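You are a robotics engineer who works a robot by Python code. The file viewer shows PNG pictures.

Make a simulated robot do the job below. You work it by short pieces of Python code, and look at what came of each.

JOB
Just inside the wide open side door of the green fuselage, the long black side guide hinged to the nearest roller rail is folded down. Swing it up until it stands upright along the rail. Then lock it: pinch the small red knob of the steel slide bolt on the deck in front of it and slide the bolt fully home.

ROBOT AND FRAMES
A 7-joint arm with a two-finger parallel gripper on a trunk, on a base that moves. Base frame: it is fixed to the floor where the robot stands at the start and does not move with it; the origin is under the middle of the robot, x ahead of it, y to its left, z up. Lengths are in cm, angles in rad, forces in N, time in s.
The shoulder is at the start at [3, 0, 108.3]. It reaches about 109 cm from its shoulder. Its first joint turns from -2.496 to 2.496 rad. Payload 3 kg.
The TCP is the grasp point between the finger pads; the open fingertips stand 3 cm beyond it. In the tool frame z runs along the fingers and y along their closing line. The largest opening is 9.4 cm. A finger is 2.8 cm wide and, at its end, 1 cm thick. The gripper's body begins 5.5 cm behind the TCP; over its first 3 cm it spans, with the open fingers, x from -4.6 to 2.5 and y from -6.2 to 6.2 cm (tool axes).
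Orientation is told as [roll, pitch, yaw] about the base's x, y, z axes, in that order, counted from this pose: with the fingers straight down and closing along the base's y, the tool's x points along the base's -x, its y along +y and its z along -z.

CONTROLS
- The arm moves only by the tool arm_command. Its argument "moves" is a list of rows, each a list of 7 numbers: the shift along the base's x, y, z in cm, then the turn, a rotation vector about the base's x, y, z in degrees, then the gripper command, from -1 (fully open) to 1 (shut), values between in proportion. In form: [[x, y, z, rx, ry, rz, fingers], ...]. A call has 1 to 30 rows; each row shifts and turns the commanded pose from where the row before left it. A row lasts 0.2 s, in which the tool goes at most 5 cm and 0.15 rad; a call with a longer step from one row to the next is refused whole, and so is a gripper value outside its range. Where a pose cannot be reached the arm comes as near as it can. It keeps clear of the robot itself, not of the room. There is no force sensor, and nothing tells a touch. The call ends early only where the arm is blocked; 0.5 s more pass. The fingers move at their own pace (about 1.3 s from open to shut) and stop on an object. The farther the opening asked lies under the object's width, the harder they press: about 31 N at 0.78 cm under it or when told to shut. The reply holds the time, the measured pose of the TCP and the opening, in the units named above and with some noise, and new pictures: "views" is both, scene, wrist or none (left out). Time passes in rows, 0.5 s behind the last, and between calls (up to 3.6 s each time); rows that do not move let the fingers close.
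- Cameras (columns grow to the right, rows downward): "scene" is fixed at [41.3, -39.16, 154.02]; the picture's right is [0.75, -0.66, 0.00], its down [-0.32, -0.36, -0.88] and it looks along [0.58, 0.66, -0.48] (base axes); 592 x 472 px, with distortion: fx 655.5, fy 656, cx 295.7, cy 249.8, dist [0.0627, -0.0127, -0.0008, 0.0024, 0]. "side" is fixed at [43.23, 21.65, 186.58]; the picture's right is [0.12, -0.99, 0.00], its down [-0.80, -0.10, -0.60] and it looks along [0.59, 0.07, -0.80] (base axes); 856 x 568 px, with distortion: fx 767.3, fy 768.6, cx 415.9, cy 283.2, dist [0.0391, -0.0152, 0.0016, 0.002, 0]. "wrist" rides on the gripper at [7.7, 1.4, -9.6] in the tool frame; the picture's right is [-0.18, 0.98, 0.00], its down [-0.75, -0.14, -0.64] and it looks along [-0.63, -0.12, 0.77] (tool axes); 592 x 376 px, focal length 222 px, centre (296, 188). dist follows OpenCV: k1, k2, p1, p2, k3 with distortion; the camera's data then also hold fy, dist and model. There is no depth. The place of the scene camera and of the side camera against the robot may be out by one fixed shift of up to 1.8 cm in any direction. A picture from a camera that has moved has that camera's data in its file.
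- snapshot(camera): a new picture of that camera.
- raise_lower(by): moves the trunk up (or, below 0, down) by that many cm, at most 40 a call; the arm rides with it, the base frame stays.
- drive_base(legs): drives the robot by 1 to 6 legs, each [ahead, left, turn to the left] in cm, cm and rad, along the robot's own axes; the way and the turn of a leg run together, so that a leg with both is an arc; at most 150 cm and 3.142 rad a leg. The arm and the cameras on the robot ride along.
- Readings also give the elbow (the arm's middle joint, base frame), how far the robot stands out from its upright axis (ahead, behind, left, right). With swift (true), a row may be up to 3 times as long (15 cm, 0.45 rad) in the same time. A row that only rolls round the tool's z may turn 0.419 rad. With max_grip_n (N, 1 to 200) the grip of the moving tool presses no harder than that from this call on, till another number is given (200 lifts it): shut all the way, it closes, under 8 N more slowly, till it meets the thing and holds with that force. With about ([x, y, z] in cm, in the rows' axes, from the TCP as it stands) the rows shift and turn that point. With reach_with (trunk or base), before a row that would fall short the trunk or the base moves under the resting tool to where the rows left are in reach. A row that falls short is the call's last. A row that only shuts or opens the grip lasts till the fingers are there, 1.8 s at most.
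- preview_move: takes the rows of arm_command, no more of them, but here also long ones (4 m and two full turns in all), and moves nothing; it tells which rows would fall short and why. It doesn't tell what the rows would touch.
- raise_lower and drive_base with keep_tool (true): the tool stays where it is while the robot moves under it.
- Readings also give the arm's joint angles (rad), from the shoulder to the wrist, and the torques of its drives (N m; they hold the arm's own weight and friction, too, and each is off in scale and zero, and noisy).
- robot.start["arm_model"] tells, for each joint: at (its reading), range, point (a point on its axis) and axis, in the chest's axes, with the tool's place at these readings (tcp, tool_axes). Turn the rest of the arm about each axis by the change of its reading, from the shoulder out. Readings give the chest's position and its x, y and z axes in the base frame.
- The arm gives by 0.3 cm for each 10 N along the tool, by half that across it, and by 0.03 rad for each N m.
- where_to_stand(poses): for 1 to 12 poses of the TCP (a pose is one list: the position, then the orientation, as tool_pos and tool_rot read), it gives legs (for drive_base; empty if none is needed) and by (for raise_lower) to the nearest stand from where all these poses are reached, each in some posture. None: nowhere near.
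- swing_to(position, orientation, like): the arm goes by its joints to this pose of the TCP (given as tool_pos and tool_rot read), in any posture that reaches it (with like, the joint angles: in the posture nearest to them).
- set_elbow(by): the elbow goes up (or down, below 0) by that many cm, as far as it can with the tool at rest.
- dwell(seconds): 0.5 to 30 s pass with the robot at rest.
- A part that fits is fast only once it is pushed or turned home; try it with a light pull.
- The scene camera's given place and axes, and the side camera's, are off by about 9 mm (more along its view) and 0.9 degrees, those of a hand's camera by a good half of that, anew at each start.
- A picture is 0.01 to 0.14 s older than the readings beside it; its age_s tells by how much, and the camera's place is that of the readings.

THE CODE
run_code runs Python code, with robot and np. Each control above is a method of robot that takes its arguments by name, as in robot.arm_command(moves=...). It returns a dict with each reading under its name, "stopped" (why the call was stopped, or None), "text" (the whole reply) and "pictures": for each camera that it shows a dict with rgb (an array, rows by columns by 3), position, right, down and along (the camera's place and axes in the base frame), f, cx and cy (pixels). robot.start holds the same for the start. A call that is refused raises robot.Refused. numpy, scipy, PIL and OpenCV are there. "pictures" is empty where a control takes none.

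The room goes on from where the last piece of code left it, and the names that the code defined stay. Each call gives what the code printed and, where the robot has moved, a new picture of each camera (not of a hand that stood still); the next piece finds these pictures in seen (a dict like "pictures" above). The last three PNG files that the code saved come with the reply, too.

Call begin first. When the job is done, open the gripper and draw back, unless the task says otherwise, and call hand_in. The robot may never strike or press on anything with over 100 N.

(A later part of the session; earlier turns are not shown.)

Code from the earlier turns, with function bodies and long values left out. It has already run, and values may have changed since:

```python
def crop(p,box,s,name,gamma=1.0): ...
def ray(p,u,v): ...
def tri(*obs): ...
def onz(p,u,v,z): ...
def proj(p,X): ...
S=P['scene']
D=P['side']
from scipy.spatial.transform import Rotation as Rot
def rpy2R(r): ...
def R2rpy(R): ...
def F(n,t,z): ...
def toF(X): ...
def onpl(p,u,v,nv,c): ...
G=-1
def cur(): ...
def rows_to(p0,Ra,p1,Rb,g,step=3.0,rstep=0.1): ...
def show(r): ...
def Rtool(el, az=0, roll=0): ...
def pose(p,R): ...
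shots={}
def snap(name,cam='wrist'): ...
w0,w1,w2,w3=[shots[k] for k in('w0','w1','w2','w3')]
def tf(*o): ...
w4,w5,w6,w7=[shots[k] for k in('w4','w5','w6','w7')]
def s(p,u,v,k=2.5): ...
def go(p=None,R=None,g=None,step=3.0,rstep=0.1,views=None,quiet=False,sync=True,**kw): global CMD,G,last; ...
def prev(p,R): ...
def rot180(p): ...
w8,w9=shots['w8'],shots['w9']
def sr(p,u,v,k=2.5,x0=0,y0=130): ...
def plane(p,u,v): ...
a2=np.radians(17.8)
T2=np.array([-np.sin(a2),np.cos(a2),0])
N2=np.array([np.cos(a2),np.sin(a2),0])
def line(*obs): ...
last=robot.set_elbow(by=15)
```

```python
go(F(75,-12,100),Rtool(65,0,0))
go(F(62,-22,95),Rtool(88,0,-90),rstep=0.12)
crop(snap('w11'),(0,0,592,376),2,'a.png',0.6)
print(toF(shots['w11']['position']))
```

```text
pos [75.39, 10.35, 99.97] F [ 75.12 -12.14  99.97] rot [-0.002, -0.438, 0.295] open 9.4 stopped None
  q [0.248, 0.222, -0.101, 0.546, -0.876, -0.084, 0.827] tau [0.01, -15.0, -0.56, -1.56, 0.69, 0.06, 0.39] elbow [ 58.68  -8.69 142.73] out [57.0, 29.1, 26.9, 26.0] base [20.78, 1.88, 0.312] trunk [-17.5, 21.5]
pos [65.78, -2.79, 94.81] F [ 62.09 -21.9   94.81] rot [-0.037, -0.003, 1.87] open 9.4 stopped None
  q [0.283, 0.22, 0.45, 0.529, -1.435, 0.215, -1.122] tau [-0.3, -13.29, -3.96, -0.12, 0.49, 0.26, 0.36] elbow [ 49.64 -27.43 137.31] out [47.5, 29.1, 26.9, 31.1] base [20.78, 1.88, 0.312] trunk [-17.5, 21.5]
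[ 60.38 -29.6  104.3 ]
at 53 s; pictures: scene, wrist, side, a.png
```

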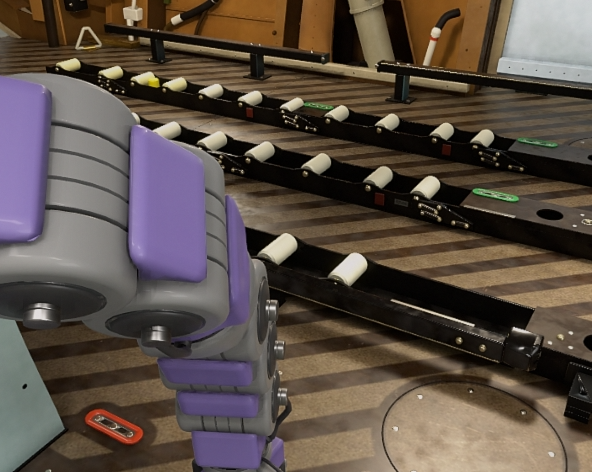

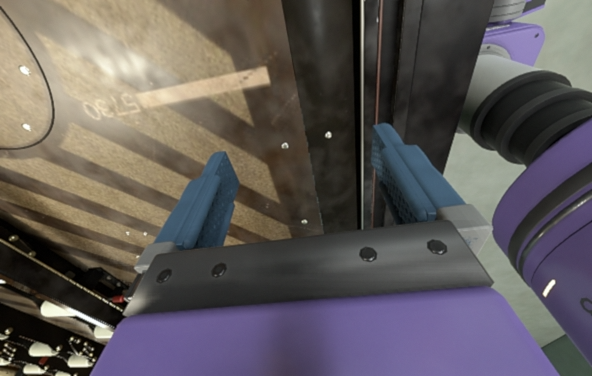

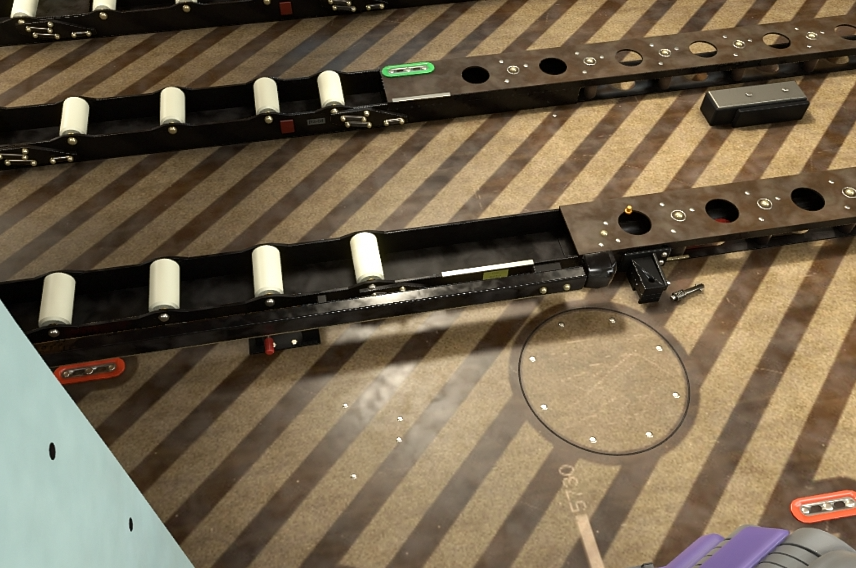

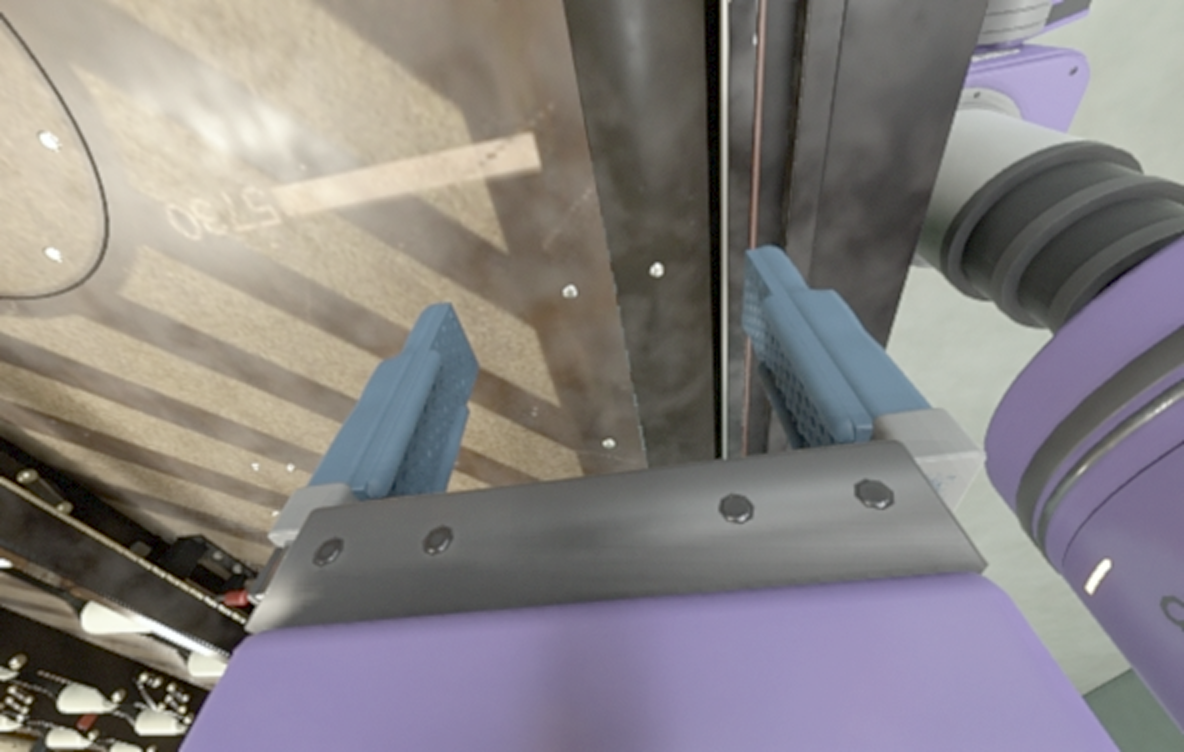

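```python
w11=shots['w11'];B=np.array([21.0,2.1,0])
def lat(p,u,v):
    o,d=ray(p,u,v);dd=d[:2]/np.linalg.norm(d[:2]);r=(B-o)[:2];s_=r@dd
    return round(r[0]*dd[1]-r[1]*dd[0],2),round(o[2]+d[2]*s_/np.linalg.norm(d[:2]),1)
for uv in [(975,298),(1030,325),(1125,155),(1175,182),(920,262),(1000,115)]:print('col',lat(w11,uv[0]/2,uv[1]/2))
for uv in [(1170,248),(1100,292),(1050,340),(1000,410),(985,450),(1040,430),(1100,365)]:
    o,d=ray(w11,uv[0]/2,uv[1]/2);s_=np.linspace(0,80,801);X=o+s_[:,None]*d;out=[]
    for r_ in (14,16,18):
        m=np.hypot(X[:,0]-B[0],X[:,1]-B[1])<r_
        out.append(toF(X[np.argmax(m)]-B) if m.any() else None)
    print(uv,out)
print('sill edge',line((w11,987/2,5),(w11,890/2,170),(w2,265,20),(w2,295,150),(w1,330,88),(w3,300,42),(w0,130,195)))
print('sill strip',line((w11,724/2,50),(w11,725/2,200),(w2,200,45),(w2,245,145),(w1,440,104),(w3,180,62)))
print('LED',tf((w11,549,288)) if 0 else '')
```

```text
col (np.float64(-7.88), np.float64(61.2))
col (np.float64(-6.75), np.float64(67.6))
col (np.float64(7.45), np.float64(60.2))
col (np.float64(6.77), np.float64(65.5))
col (np.float64(-8.67), np.float64(51.6))
col (np.float64(7.56), np.float64(43.5))
(1170, 248) [array([10.55, -9.17, 79.47]), array([ 12.3 , -10.15,  80.96]), array([ 14.05, -11.13,  82.45])]
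(1100, 292) [array([12.42, -6.44, 79.12]), array([14.06, -7.58, 80.63]), array([15.69, -8.72, 82.14])]
(1050, 340) [array([13.63, -2.92, 79.07]), array([15.34, -4.4 , 80.72]), array([16.99, -5.83, 82.32])]
(1000, 410) [array([13.08,  5.  , 77.89]), array([15.88,  1.78, 80.68]), array([17.98, -0.62, 82.76])]
(985, 450) [None, array([13.2 ,  9.04, 78.64]), array([17.71,  3.16, 83.01])]
(1040, 430) [array([13.69,  2.88, 81.9 ]), array([15.97,  0.39, 83.86]), array([17.9 , -1.71, 85.52])]
(1100, 365) [array([13.51, -3.55, 82.5 ]), array([15.19, -4.96, 83.9 ]), array([16.8 , -6.31, 85.25])]
sill edge (array([42.22, 75.37]), array([ 0.11,  0.01,  0.1 ,  0.01,  0.78, -0.28, -0.71]))
sill strip (array([54.8 , 75.84]), array([ 0.04, -0.03, -0.5 ,  0.48,  0.04, -0.03]))
LED
at 53 s; pictures: none, as the robot has not moved
```

```python
a=a2;N=N2;T=T2
go(F(72,-12,100),Rtool(70,0,0),rstep=0.12)
go(F(85,-5,97),Rtool(45,0,0))
last=robot.drive_base(legs=[[10.0,0,0]]);CMD=None
print(last['text']);show(last);print(toF(last['robot x, y, heading'][:2]+[0]))
```

```text
pos [72.36, 10.48, 99.91] F [ 72.1  -12.14  99.91] rot [-0.006, -0.348, 0.316] open 9.4 stopped None
  q [0.183, 0.202, 0.024, 0.555, -0.874, -0.014, 0.653] tau [0.06, -14.43, -1.34, -1.42, 0.38, -0.16, 0.33] elbow [ 56.82 -11.26 143.72] out [54.0, 29.1, 26.9, 26.0] base [20.78, 1.87, 0.312] trunk [-17.0, 22.0]
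pos [82.59, 21.23, 96.93] F [85.13 -5.03 96.93] rot [-0.003, -0.787, 0.316] open 9.4 stopped None
  q [0.211, 0.271, -0.415, 0.511, -0.159, -0.201, 0.81] tau [0.46, -15.47, 1.53, -1.29, 1.09, -0.19, 0.31] elbow [ 59.9    3.42 133.23] out [67.8, 29.1, 26.9, 26.0] base [20.78, 1.88, 0.312] trunk [-17.0, 22.0]
clock: 60.1
tool_pos: [92.17, 24.23, 96.92]
tool_rot: [-0.003, -0.786, 0.315]
opening: 9.4
joint angles: [0.209, 0.271, -0.417, 0.511, -0.155, -0.202, 0.81]
joint torques: [0.3, -15.19, 1.35, -1.63, 1.03, -0.44, 0.33]
elbow: [65.79, 24.47, 132.95]
trunk travel left (down, up): [-16.2, 22.8]
robot x, y, heading: [30.47, 5.21, 0.3]
stands out: [67.7, 28.7, 26.9, 26.0]
chest position: [30.76, 5.37, 115.41]
chest axes: [[0.9542, 0.299, -0.0022], [-0.299, 0.9543, -0.0008], [0.0018, 0.0014, 1.0]]
pos [92.17, 24.23, 96.92] F [95.16 -5.11 96.92] rot [-0.003, -0.786, 0.315] open 9.4 stopped None
  q [0.209, 0.271, -0.417, 0.511, -0.155, -0.202, 0.81] tau [0.3, -15.19, 1.35, -1.63, 1.03, -0.44, 0.33] elbow [ 70.12   3.19 132.95] out [67.7, 28.7, 26.9, 26.0] base [30.47, 5.21, 0.3] trunk [-16.2, 22.8]
[30.6  -4.35  0.  ]
at 60 s; pictures: scene, wrist, side
```

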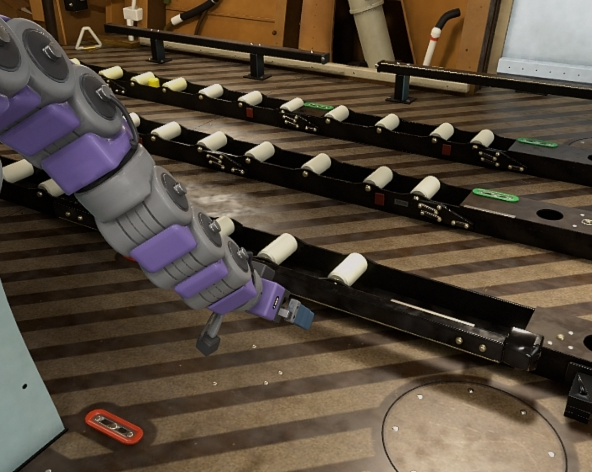

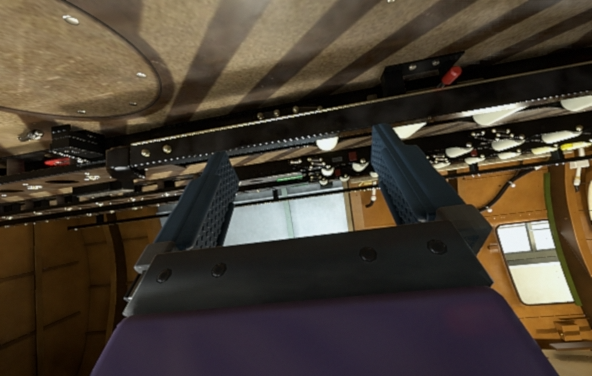

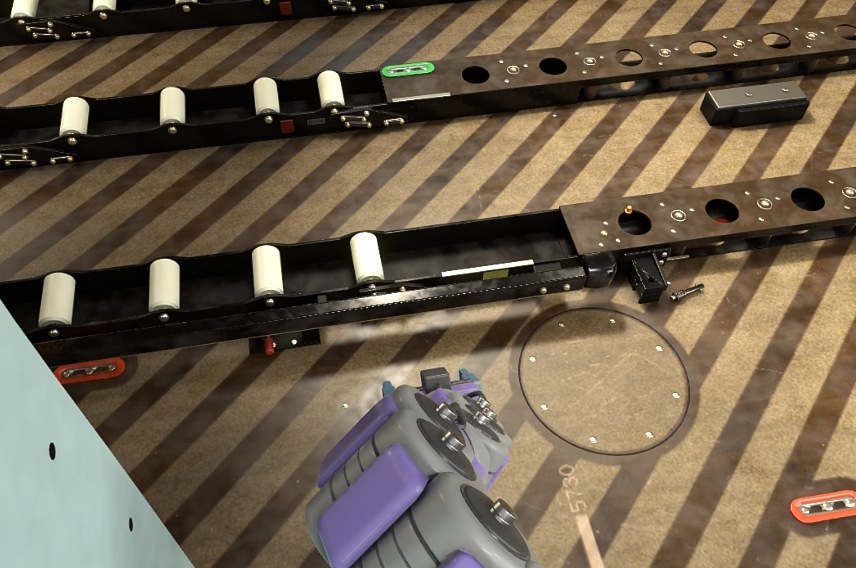

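```python
H=np.array([123.3,83.6]);TT=-3.0
def arcpose(phi,el,r=4.9,t=None):
    f=np.radians(phi);e=np.radians(el)
    C=H+r*np.array([-np.cos(f),np.sin(f)])
    p=C-3*np.array([np.cos(e),-np.sin(e)])-1.4*np.array([np.sin(e),np.cos(e)])
    return F(p[0],TT if t is None else t,p[1]),Rtool(el,0,0)
def elof(phi): return float(np.interp(phi,[-30,10,70,90],[40,40,25,22]))
def path_rows(ps,step=5,rstep=0.15):
    p0,Ra=CMD if CMD is not None else cur();rows=[]
    for p,R in ps:
        rows+=rows_to(p0,Ra,p,R,G,step,rstep);p0,Ra=p,R
    return rows
ps=[(F(108,TT,82.6),Rtool(40)),]+[arcpose(f,elof(f)) for f in range(-22,92,8)]
for p,R in ps:print(toF(p))
print(robot.preview_move(moves=path_rows(ps))['text'])
```

```text
[108.   -3.   82.6]
[115.56  -3.    82.62]
[115.35  -3.    83.27]
[115.23  -3.    83.94]
[115.2   -3.    84.63]
[115.28  -3.    85.31]
[115.41  -3.    85.86]
[115.65  -3.    86.38]
[115.97  -3.    86.86]
[116.37  -3.    87.28]
[116.85  -3.    87.64]
[117.4   -3.    87.93]
[118.    -3.    88.13]
[118.64  -3.    88.27]
[119.31  -3.    88.35]
[119.99  -3.    88.33]
every row is in reach
at 60 s; pictures: scene, wrist, side
```

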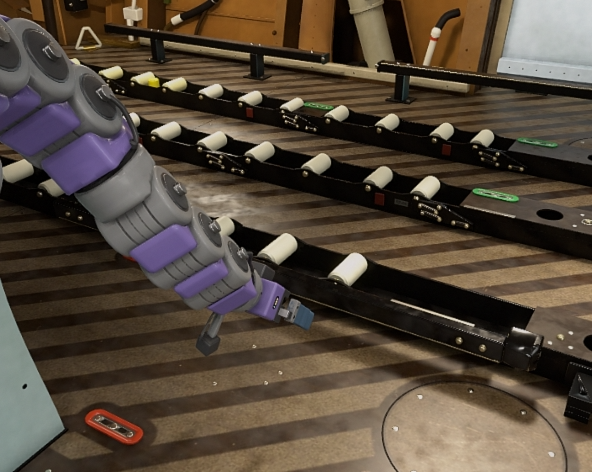

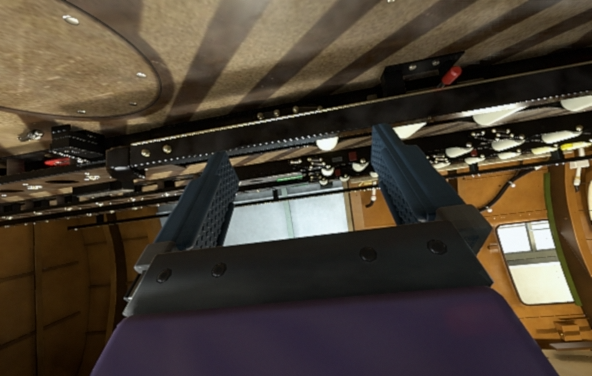

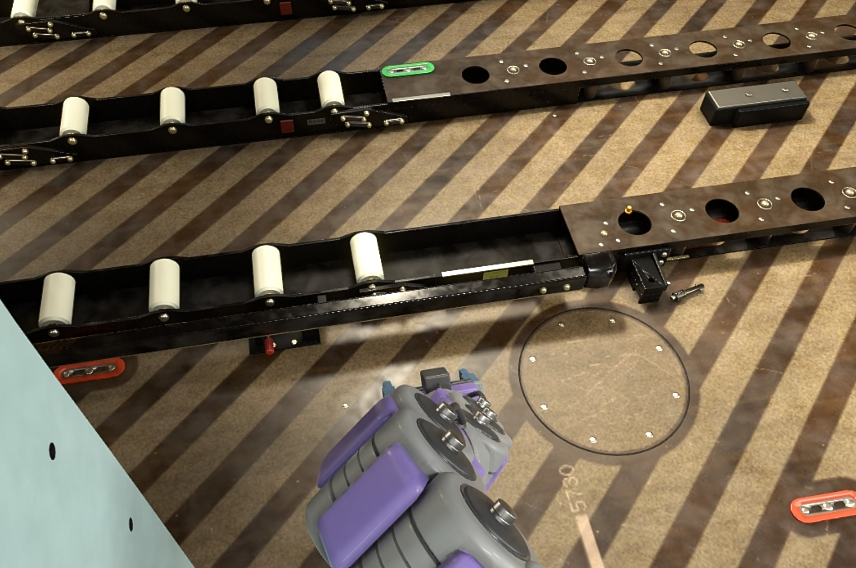

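```python
go(F(105,TT,88),Rtool(40),g=0.95)
go(F(110,TT,83.5),Rtool(40),step=1.5)
crop(rot180(snap('w12')),(100,100,492,300),3.5,'a.png',0.5)
sc=snap('s12','scene');crop(sc,(200,230,420,390),5,'b.png',0.6)
w12=shots['w12']
for nm,X in {'bf':F(117.08,TT,83.33),'tf':F(116.8,TT,87.2),'tcp':cur()[0]}.items():
    u,v=proj(w12,X)[0];print(nm,(591-u-100)*3.5,(375-v-100)*3.5)
```

```text
pos [100.91, 29.04, 88.02] F [104.96  -3.2   88.02] rot [0.003, -0.874, 0.303] open 0.31 stopped None
  q [0.442, 0.424, -0.447, 0.346, 0.393, -0.147, 0.099] tau [0.34, -16.24, 0.97, -2.28, 0.38, -0.55, 0.28] elbow [ 75.85  -2.19 123.13] out [77.5, 28.7, 26.9, 26.0] base [30.46, 5.2, 0.3] trunk [-17.0, 22.0]
pos [105.71, 30.66, 83.43] F [110.02  -3.12  83.43] rot [0.003, -0.874, 0.303] open 0.31 stopped None
  q [0.304, 0.503, -0.26, 0.274, 0.417, -0.12, -0.229] tau [-0.43, -18.44, -1.0, -3.37, 0.38, -0.62, 0.32] elbow [ 79.56  -4.78 118.07] out [82.5, 28.7, 26.9, 26.0] base [30.46, 5.21, 0.3] trunk [-17.0, 22.0]
bf 645.8048351735101 323.850416080203
tf 624.067108435522 167.89838571480936
tcp 686.883053820926 322.3485667170227
at 64 s; pictures: scene, wrist, side, a.png, b.png
```

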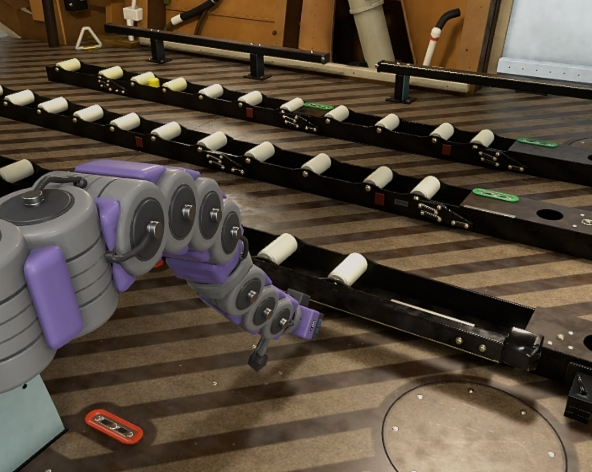

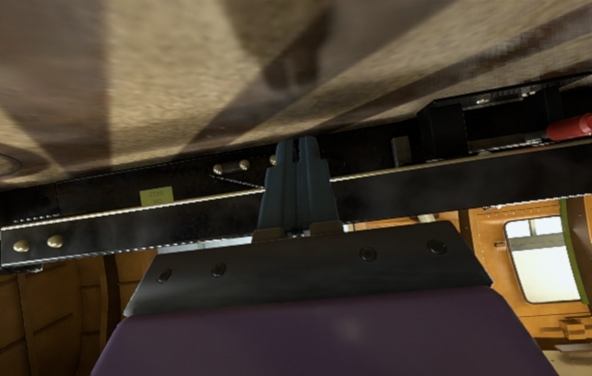

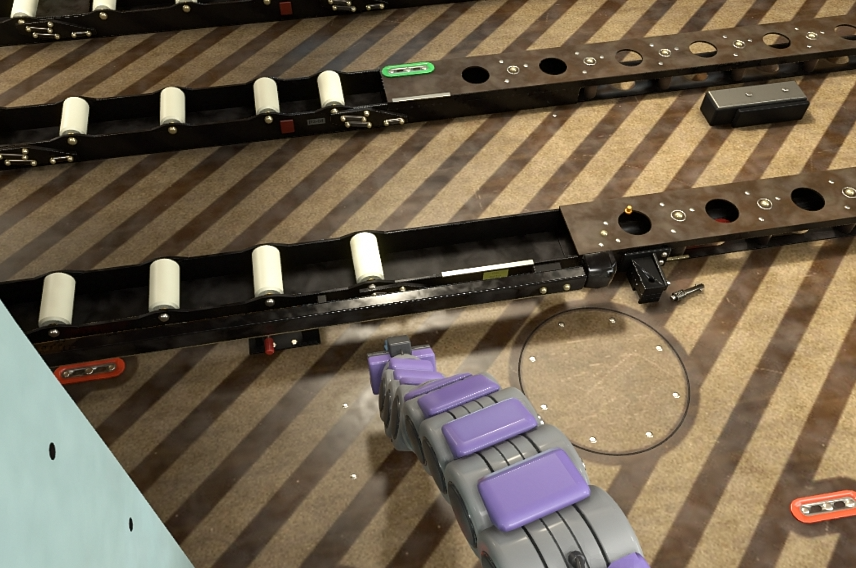

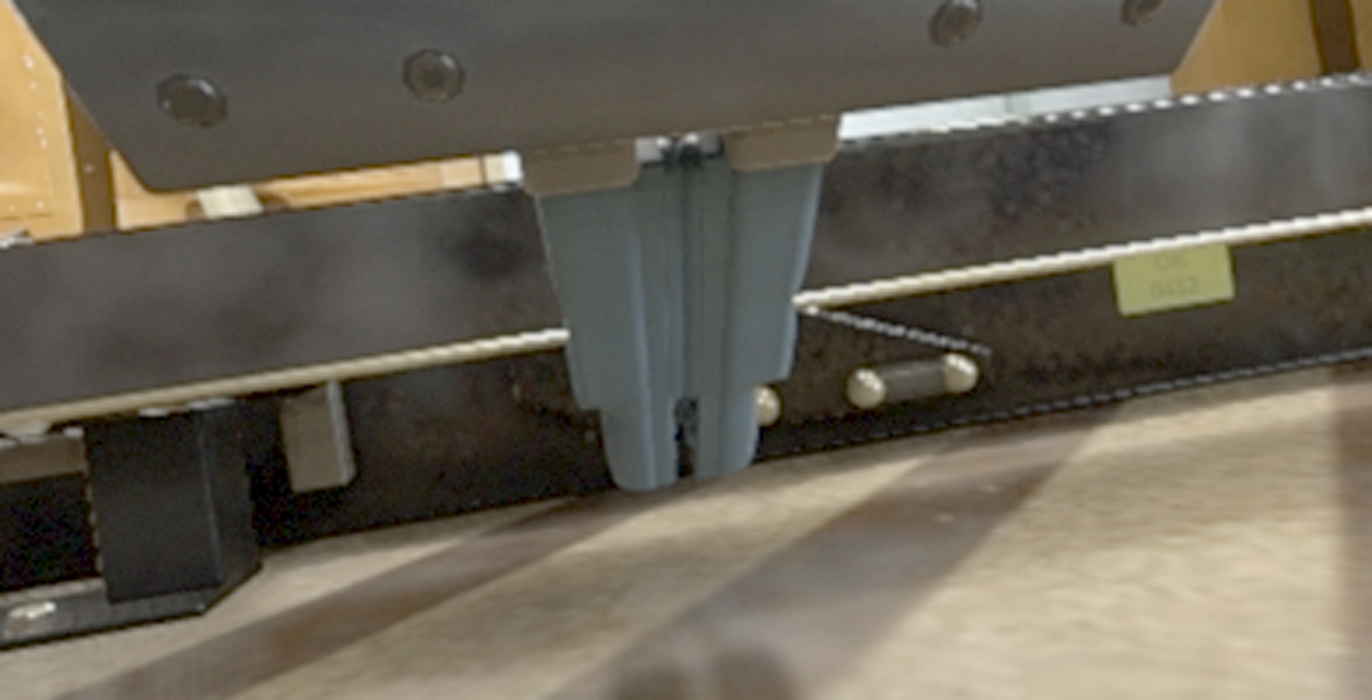

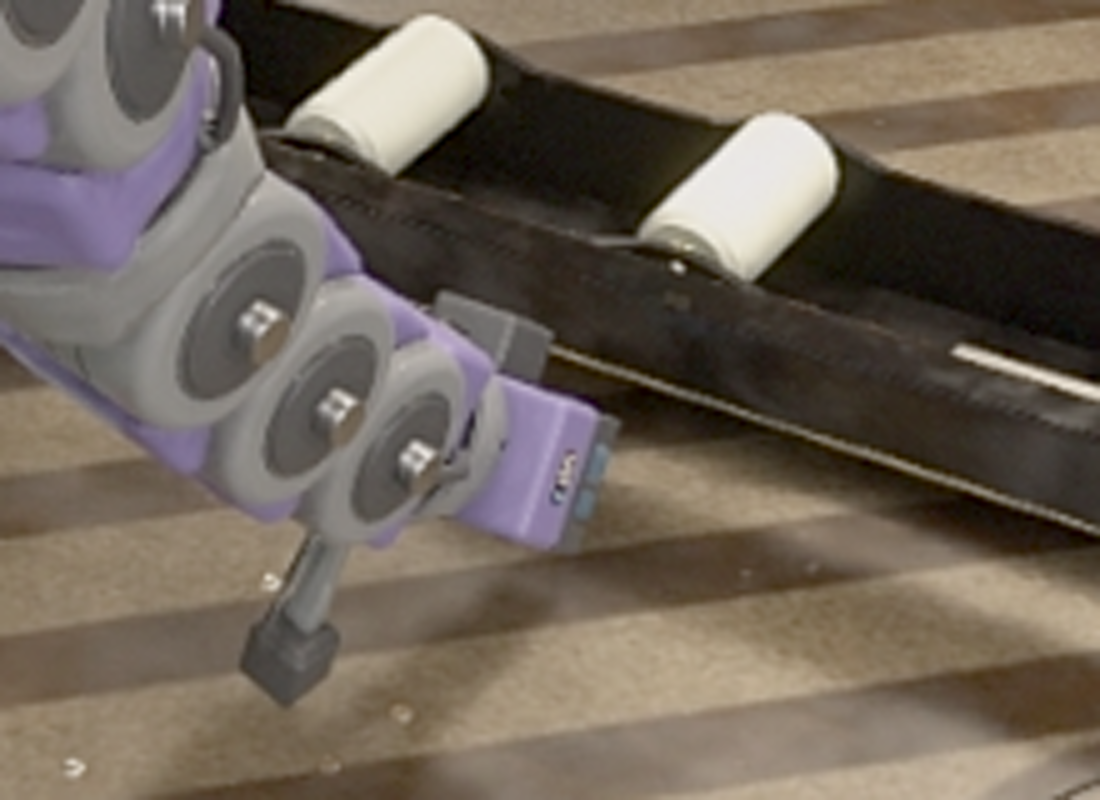

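```python
def brief(tag=''):
    pc,Rc=cur();d=toF(pc-CMD[0]) if CMD is not None else None
    print(tag,toF(pc),'err',d,'tau',last['joint torques'],'open',last['opening'],last['stopped'])
go(F(112,TT,82.4),Rtool(40),step=1,quiet=True);brief()
go(F(115.5,TT,82.4),Rtool(40),step=0.7,quiet=True);brief()
snap('w13');snap('s13','scene');snap('d13','side')
for f in (-14,-6,2,10,18,26):
    ok=go(*arcpose(f,elof(f)),step=0.4,quiet=True);brief(f)
    if not ok:break
crop(rot180(snap('w14')),(0,100,592,300),2.5,'a.png',0.5)
crop(snap('s14','scene'),(280,230,560,400),5,'b.png',0.6)
```

```text
[111.91  -3.18  82.43] err [-0.09 -0.18  0.03] tau [0.4, -19.39, -1.15, -4.02, 0.25, -0.51, 0.39] open 0.31 None
 [115.54  -2.93  82.38] err [ 0.04  0.07 -0.02] tau [0.26, -20.59, -1.36, -4.51, 0.38, -0.53, 0.37] open 0.31 None
-14 [115.38  -2.94  82.71] err [ 0.04  0.06 -0.56] tau [0.22, -58.88, -1.13, -37.14, 0.17, -11.45, 0.42] open 0.31 None
OFF by [ 0.01  0.06 -0.61] 0.014
pos [110.62, 32.43, 83.33] F [115.24  -2.94  83.33] rot [0.001, -0.86, 0.305] open 0.31 stopped None
  q [0.099, 0.541, -0.091, 0.199, 0.438, -0.051, -0.389] tau [0.89, -62.47, 0.67, -37.19, 0.24, -12.3, 0.4] elbow [ 81.62  -4.2  115.55] out [87.7, 28.6, 26.9, 26.0] base [30.46, 5.21, 0.3] trunk [-17.0, 22.0]
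-6 [115.24  -2.94  83.33] err None tau [0.89, -62.47, 0.67, -37.19, 0.24, -12.3, 0.4] open 0.31 None
at 68 s; pictures: scene, wrist, side, a.png, b.png
```

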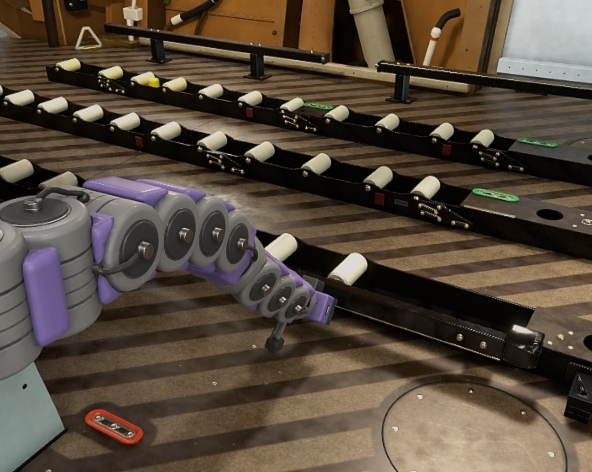

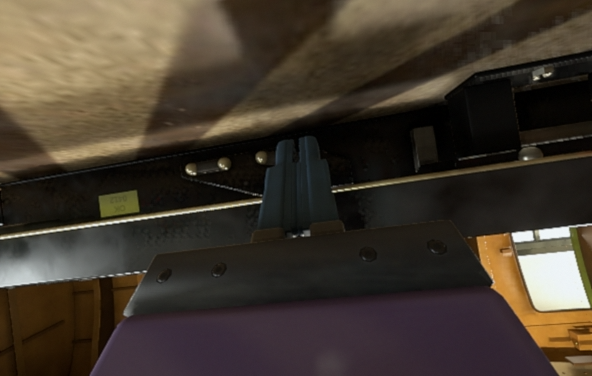

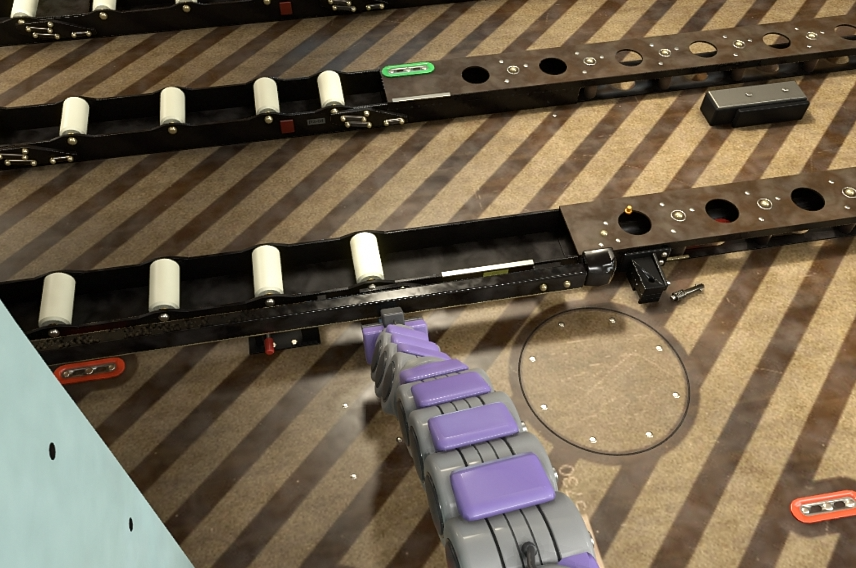

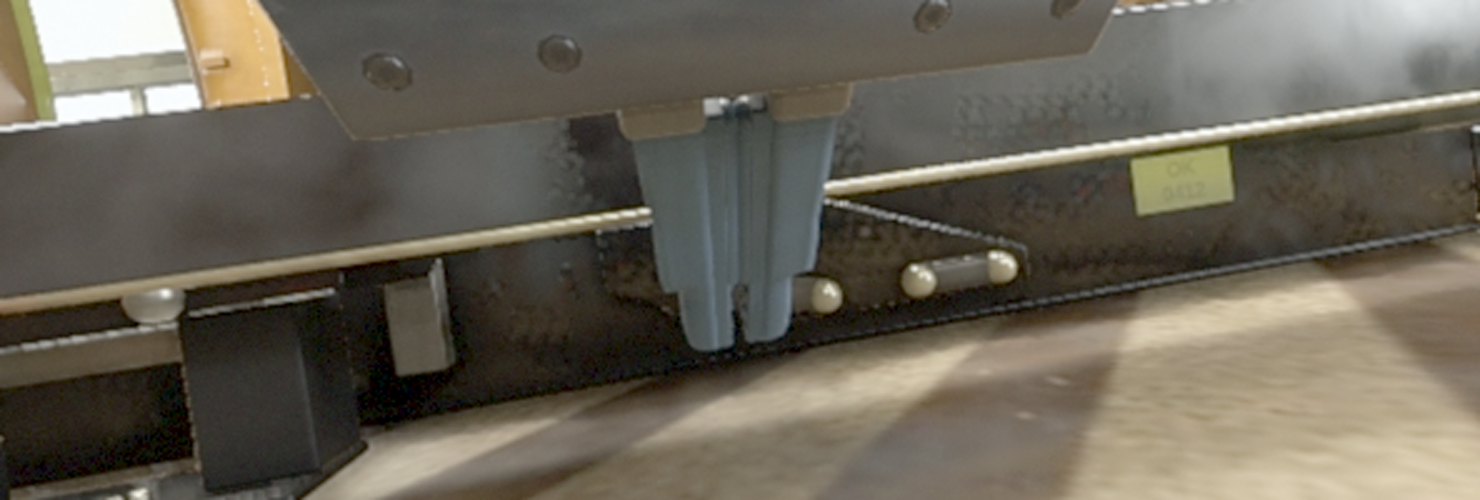

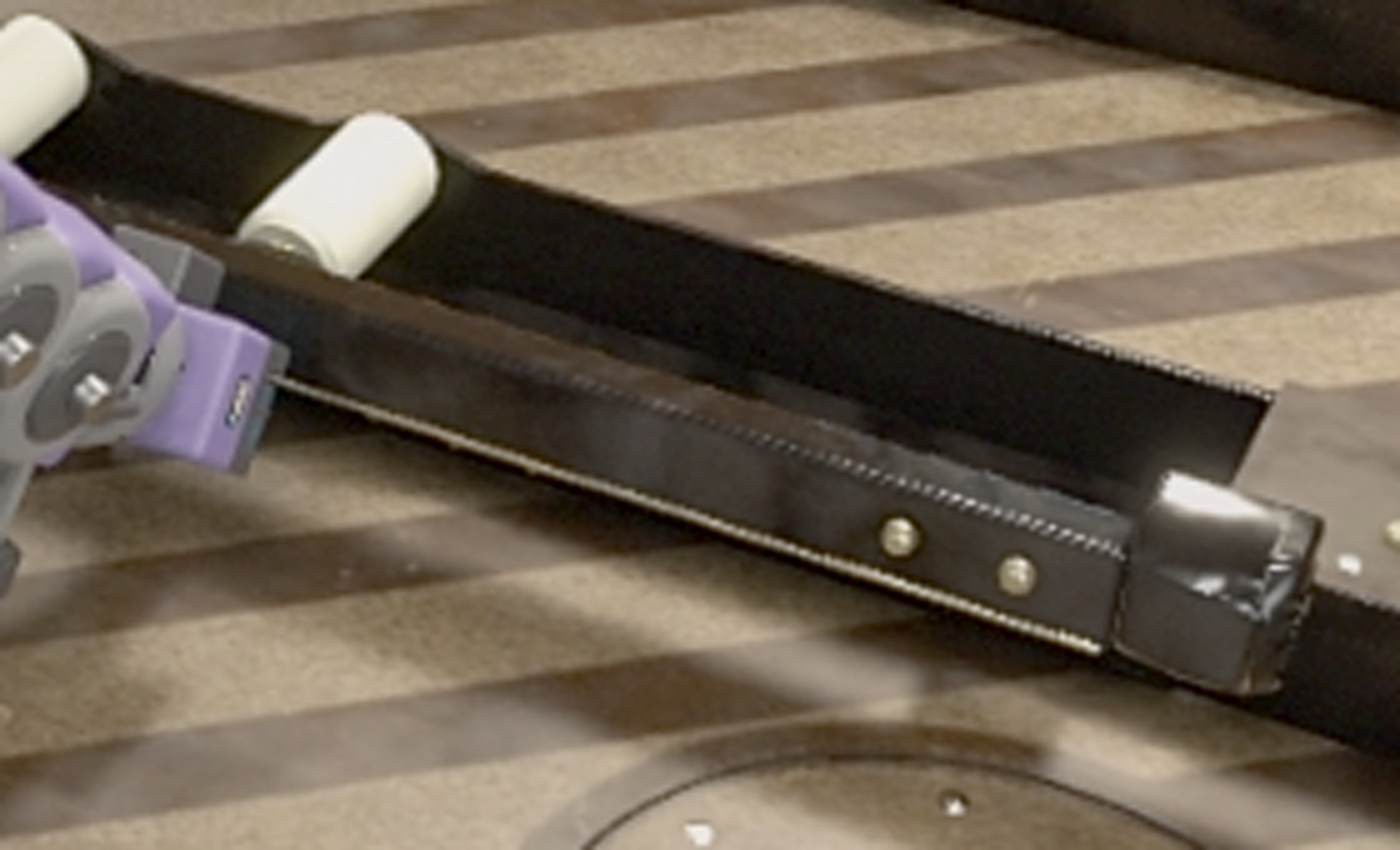

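```python
AM=robot.start['arm_model']
def jac(r):
    q=np.array(r['joint angles'])-np.array(AM['at']);Rm=np.eye(3);tm=np.zeros(3);ax=[];pt=[]
    for i in range(7):
        w=np.array(AM['axis'][i]);p=np.array(AM['point'][i])
        ax.append(Rm@w);pt.append(Rm@p+tm)
        Ri=Rot.from_rotvec(w*q[i]).as_matrix();tm=Rm@(p-Ri@p)+tm;Rm=Rm@Ri
    tcp=Rm@np.array(AM['tcp'])+tm
    C=np.array(r['chest axes']).T
    J=np.array([C@np.cross(ax[i],tcp-pt[i])/100 for i in range(7)])
    return J,C@tcp+np.array(r['chest position'])
tau0=np.array([0.26,-20.59,-1.36,-4.51,0.38,-0.53,0.37])
def force(r=None):
    r=r or last;J,_=jac(r)
    return toF(np.linalg.lstsq(J,np.array(r['joint torques'])-tau0,rcond=None)[0]).round(0)
print(jac(last)[1],last['tool_pos'],force())
def brief(tag=''):
    pc,Rc=cur();d=toF(pc-CMD[0]) if CMD is not None else None
    print(tag,toF(pc),'err',d,'F',force(),'open',last['opening'],last['stopped'],'short' if 'out of reach' in last['text'] else '')
CMD=arcpose(-6,elof(-6))
for f in (2,10,18,26,34):
    ok=go(*arcpose(f,elof(f)),step=0.4,quiet=True,sync=False);brief(f)
    if not ok or np.linalg.norm(force())>50:break
crop(rot180(snap('w15')),(0,100,592,300),2.5,'a.png',0.5)
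crop(snap('s15','scene'),(280,230,560,400),5,'b.png',0.6)
_=snap('d15','side')
```

```text
[92.46915701 28.41952945 77.60628968] [110.62, 32.43, 83.33] [14. -1. 12.]
OFF by [-0.09  0.03 -0.77] 0.015
2 [115.11  -2.97  83.86] err [-0.09  0.03 -0.77] F [15. -0.  9.] open 0.31 None 
OFF by [-0.17 -0.06 -0.75] 0.015
10 [115.1   -3.06  84.56] err [-0.17 -0.06 -0.75] F [15.  0. 10.] open 0.31 None 
18 [115.38  -2.92  85.28] err [-0.03  0.08 -0.58] F [13.  1. 11.] open 0.31 None 
26 [115.75  -3.06  85.93] err [ 0.1  -0.06 -0.45] F [11.  1. 12.] open 0.31 None 
34 [116.05  -3.1   86.48] err [ 0.08 -0.1  -0.38] F [13.  0. 11.] open 0.31 None
at 71 s; pictures: scene, wrist, side, a.png, b.png
```

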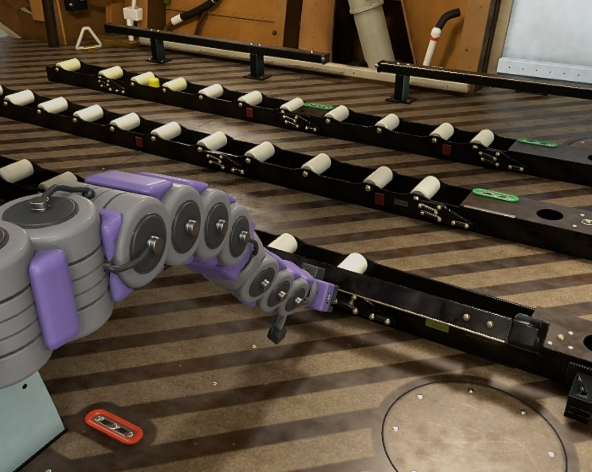

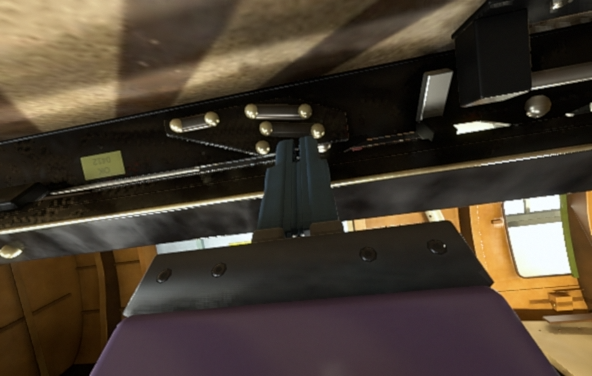

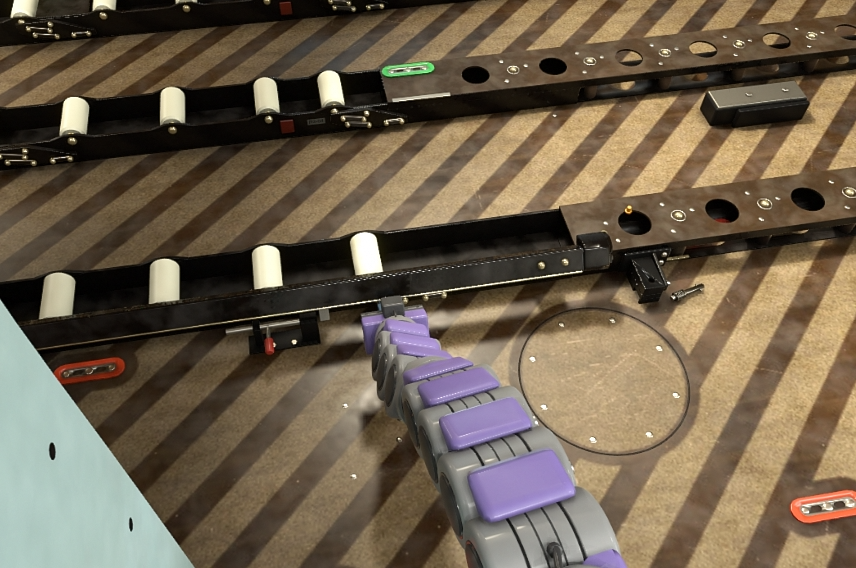

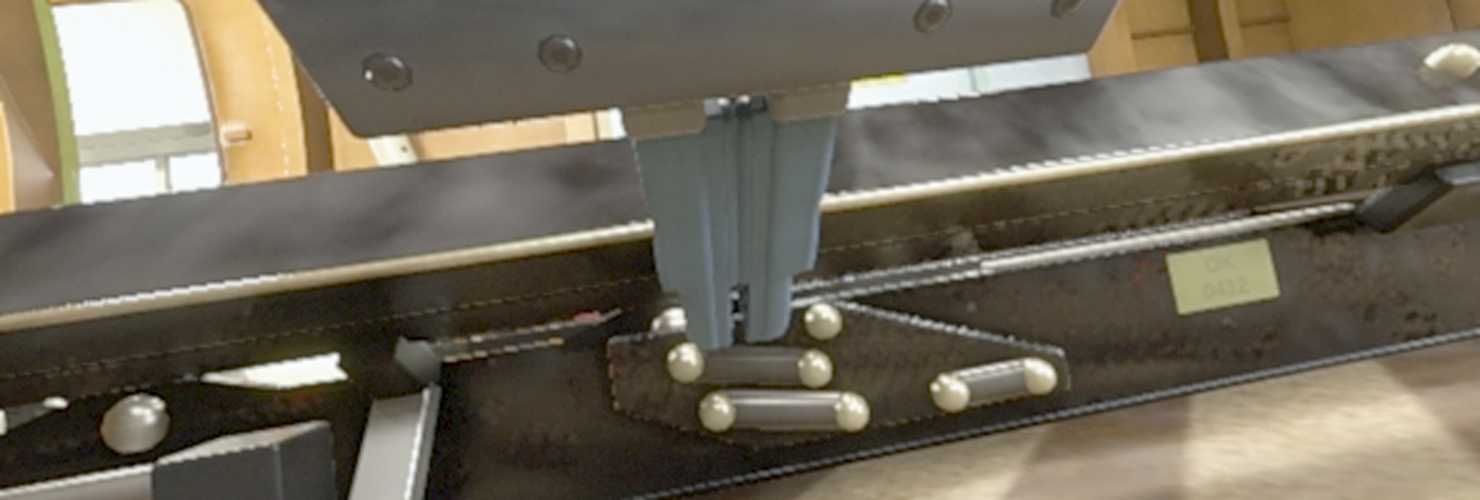

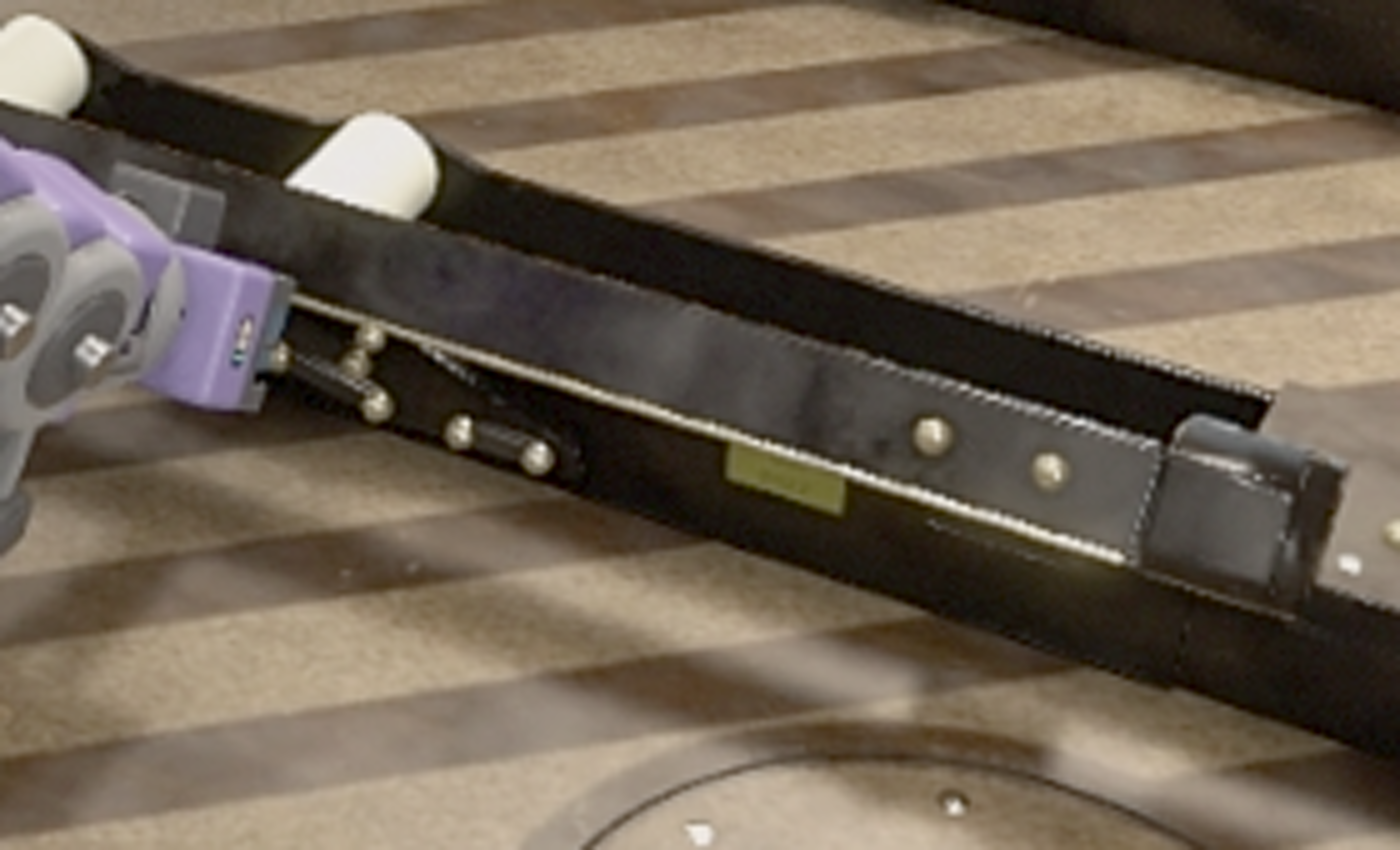

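```python
def cen(p,u,v,r=4):
    im=p['rgb'].astype(float).mean(2);u0,v0=int(round(u)),int(round(v))
    w=im[v0-r:v0+r+1,u0-r:u0+r+1];w=np.clip(w-np.median(w)-15,0,None)
    w=np.minimum(w,30)
    yy,xx=np.mgrid[-r:r+1,-r:r+1];return (p,u0+(w*xx).sum()/w.sum(),v0+(w*yy).sum()/w.sum())
s15,d15,w15=shots['s15'],shots['d15'],shots['w15']
r0=tf(cen(S,459,340),cen(D,543,290));r1=tf(cen(s15,466,317),cen(d15,541,265))
print(r0,r1,r1[1]-r0[1])
r0b=tf(cen(S,482,347),cen(D,566,287));r1b=tf(cen(s15,490,324),cen(d15,565,262))
print(r1b[1]-r0b[1])
def sr2(p,u,v): return sr(p,u,v,2.5,0,100)
for nm,(u,v) in {'hinge mid':(430,375),'hinge right':(1375,220),'edge':(560,243),'top':(450,160)}.items():
    ob=sr2(w15,u,v);print(nm,[toF(onpl(*ob,N,n_)) for n_ in (118,120,123,124)])
```

```text
(array([118.85,   9.69,  87.68]), array([116.12, -27.11,  87.68]), [1.09, 1.09]) (array([121.33,  10.51,  90.91]), array([118.73, -27.08,  90.91]), [1.07, 1.07]) [2.61 0.03 3.23]
[2.65 0.01 3.21]
hinge mid [array([118.  ,   4.4 ,  84.15]), array([120.  ,   5.25,  83.95]), array([123.  ,   6.53,  83.64]), array([124.  ,   6.96,  83.53])]
hinge right [array([118.  , -22.5 ,  84.11]), array([120.  , -25.42,  83.9 ]), array([123.  , -29.8 ,  83.58]), array([124.  , -31.26,  83.47])]
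edge [array([118.  ,   1.04,  86.85]), array([120.  ,   1.43,  87.02]), array([123.  ,   2.  ,  87.28]), array([124.  ,   2.19,  87.36])]
top [array([118.  ,   3.43,  89.28]), array([120.  ,   4.14,  89.8 ]), array([123.  ,   5.21,  90.56]), array([124.  ,   5.57,  90.82])]
at 71 s; pictures: none, as the robot has not moved
```

```python
H=np.array([122.7,83.3])
for f in (48,55,62,69,76,82):
    ok=go(*arcpose(f,elof(f),r=4.55),step=0.3,quiet=True,sync=False);brief(f);print('   ',last['joint torques'])
    if not ok or np.linalg.norm(force())>35:break
crop(rot180(snap('w16')),(0,100,592,300),2.5,'a.png',0.5)
crop(snap('s16','scene'),(280,230,560,400),5,'b.png',0.6)
_=snap('d16','side')
```

```text
48 [116.31  -3.1   86.62] err [-0.05 -0.1  -0.38] F [19.  3.  9.] open 0.29 None 
    [-0.04, -60.0, -2.78, -41.89, -0.27, -13.7, 0.36]
55 [116.76  -3.12  86.97] err [-0.03 -0.12 -0.27] F [10.  1. 12.] open 0.29 None 
    [-0.07, -52.94, -0.66, -33.13, -0.1, -12.24, 0.23]
62 [117.37  -3.13  87.53] err [ 0.12 -0.13  0.1 ] F [6. 2. 9.] open 0.27 None 
    [-0.78, -41.51, -2.9, -24.06, -0.18, -8.11, 0.31]
69 [117.8   -3.14  87.73] err [ 0.04 -0.14  0.17] F [5. 1. 4.] open 0.27 None 
    [0.17, -32.03, -2.34, -16.62, -0.13, -4.98, 0.39]
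76 [118.35  -2.98  87.36] err [ 0.06  0.02 -0.3 ] F [-0.  0.  0.] open 0.27 None 
    [0.36, -20.27, -2.09, -4.87, 0.15, -0.67, 0.38]
82 [118.84  -3.05  87.72] err [ 0.08 -0.05  0.02] F [-0.  1.  0.] open 0.27 None 
    [-0.48, -19.89, -2.79, -5.11, 0.09, -0.69, 0.39]
at 77 s; pictures: scene, wrist, side, a.png, b.png
```

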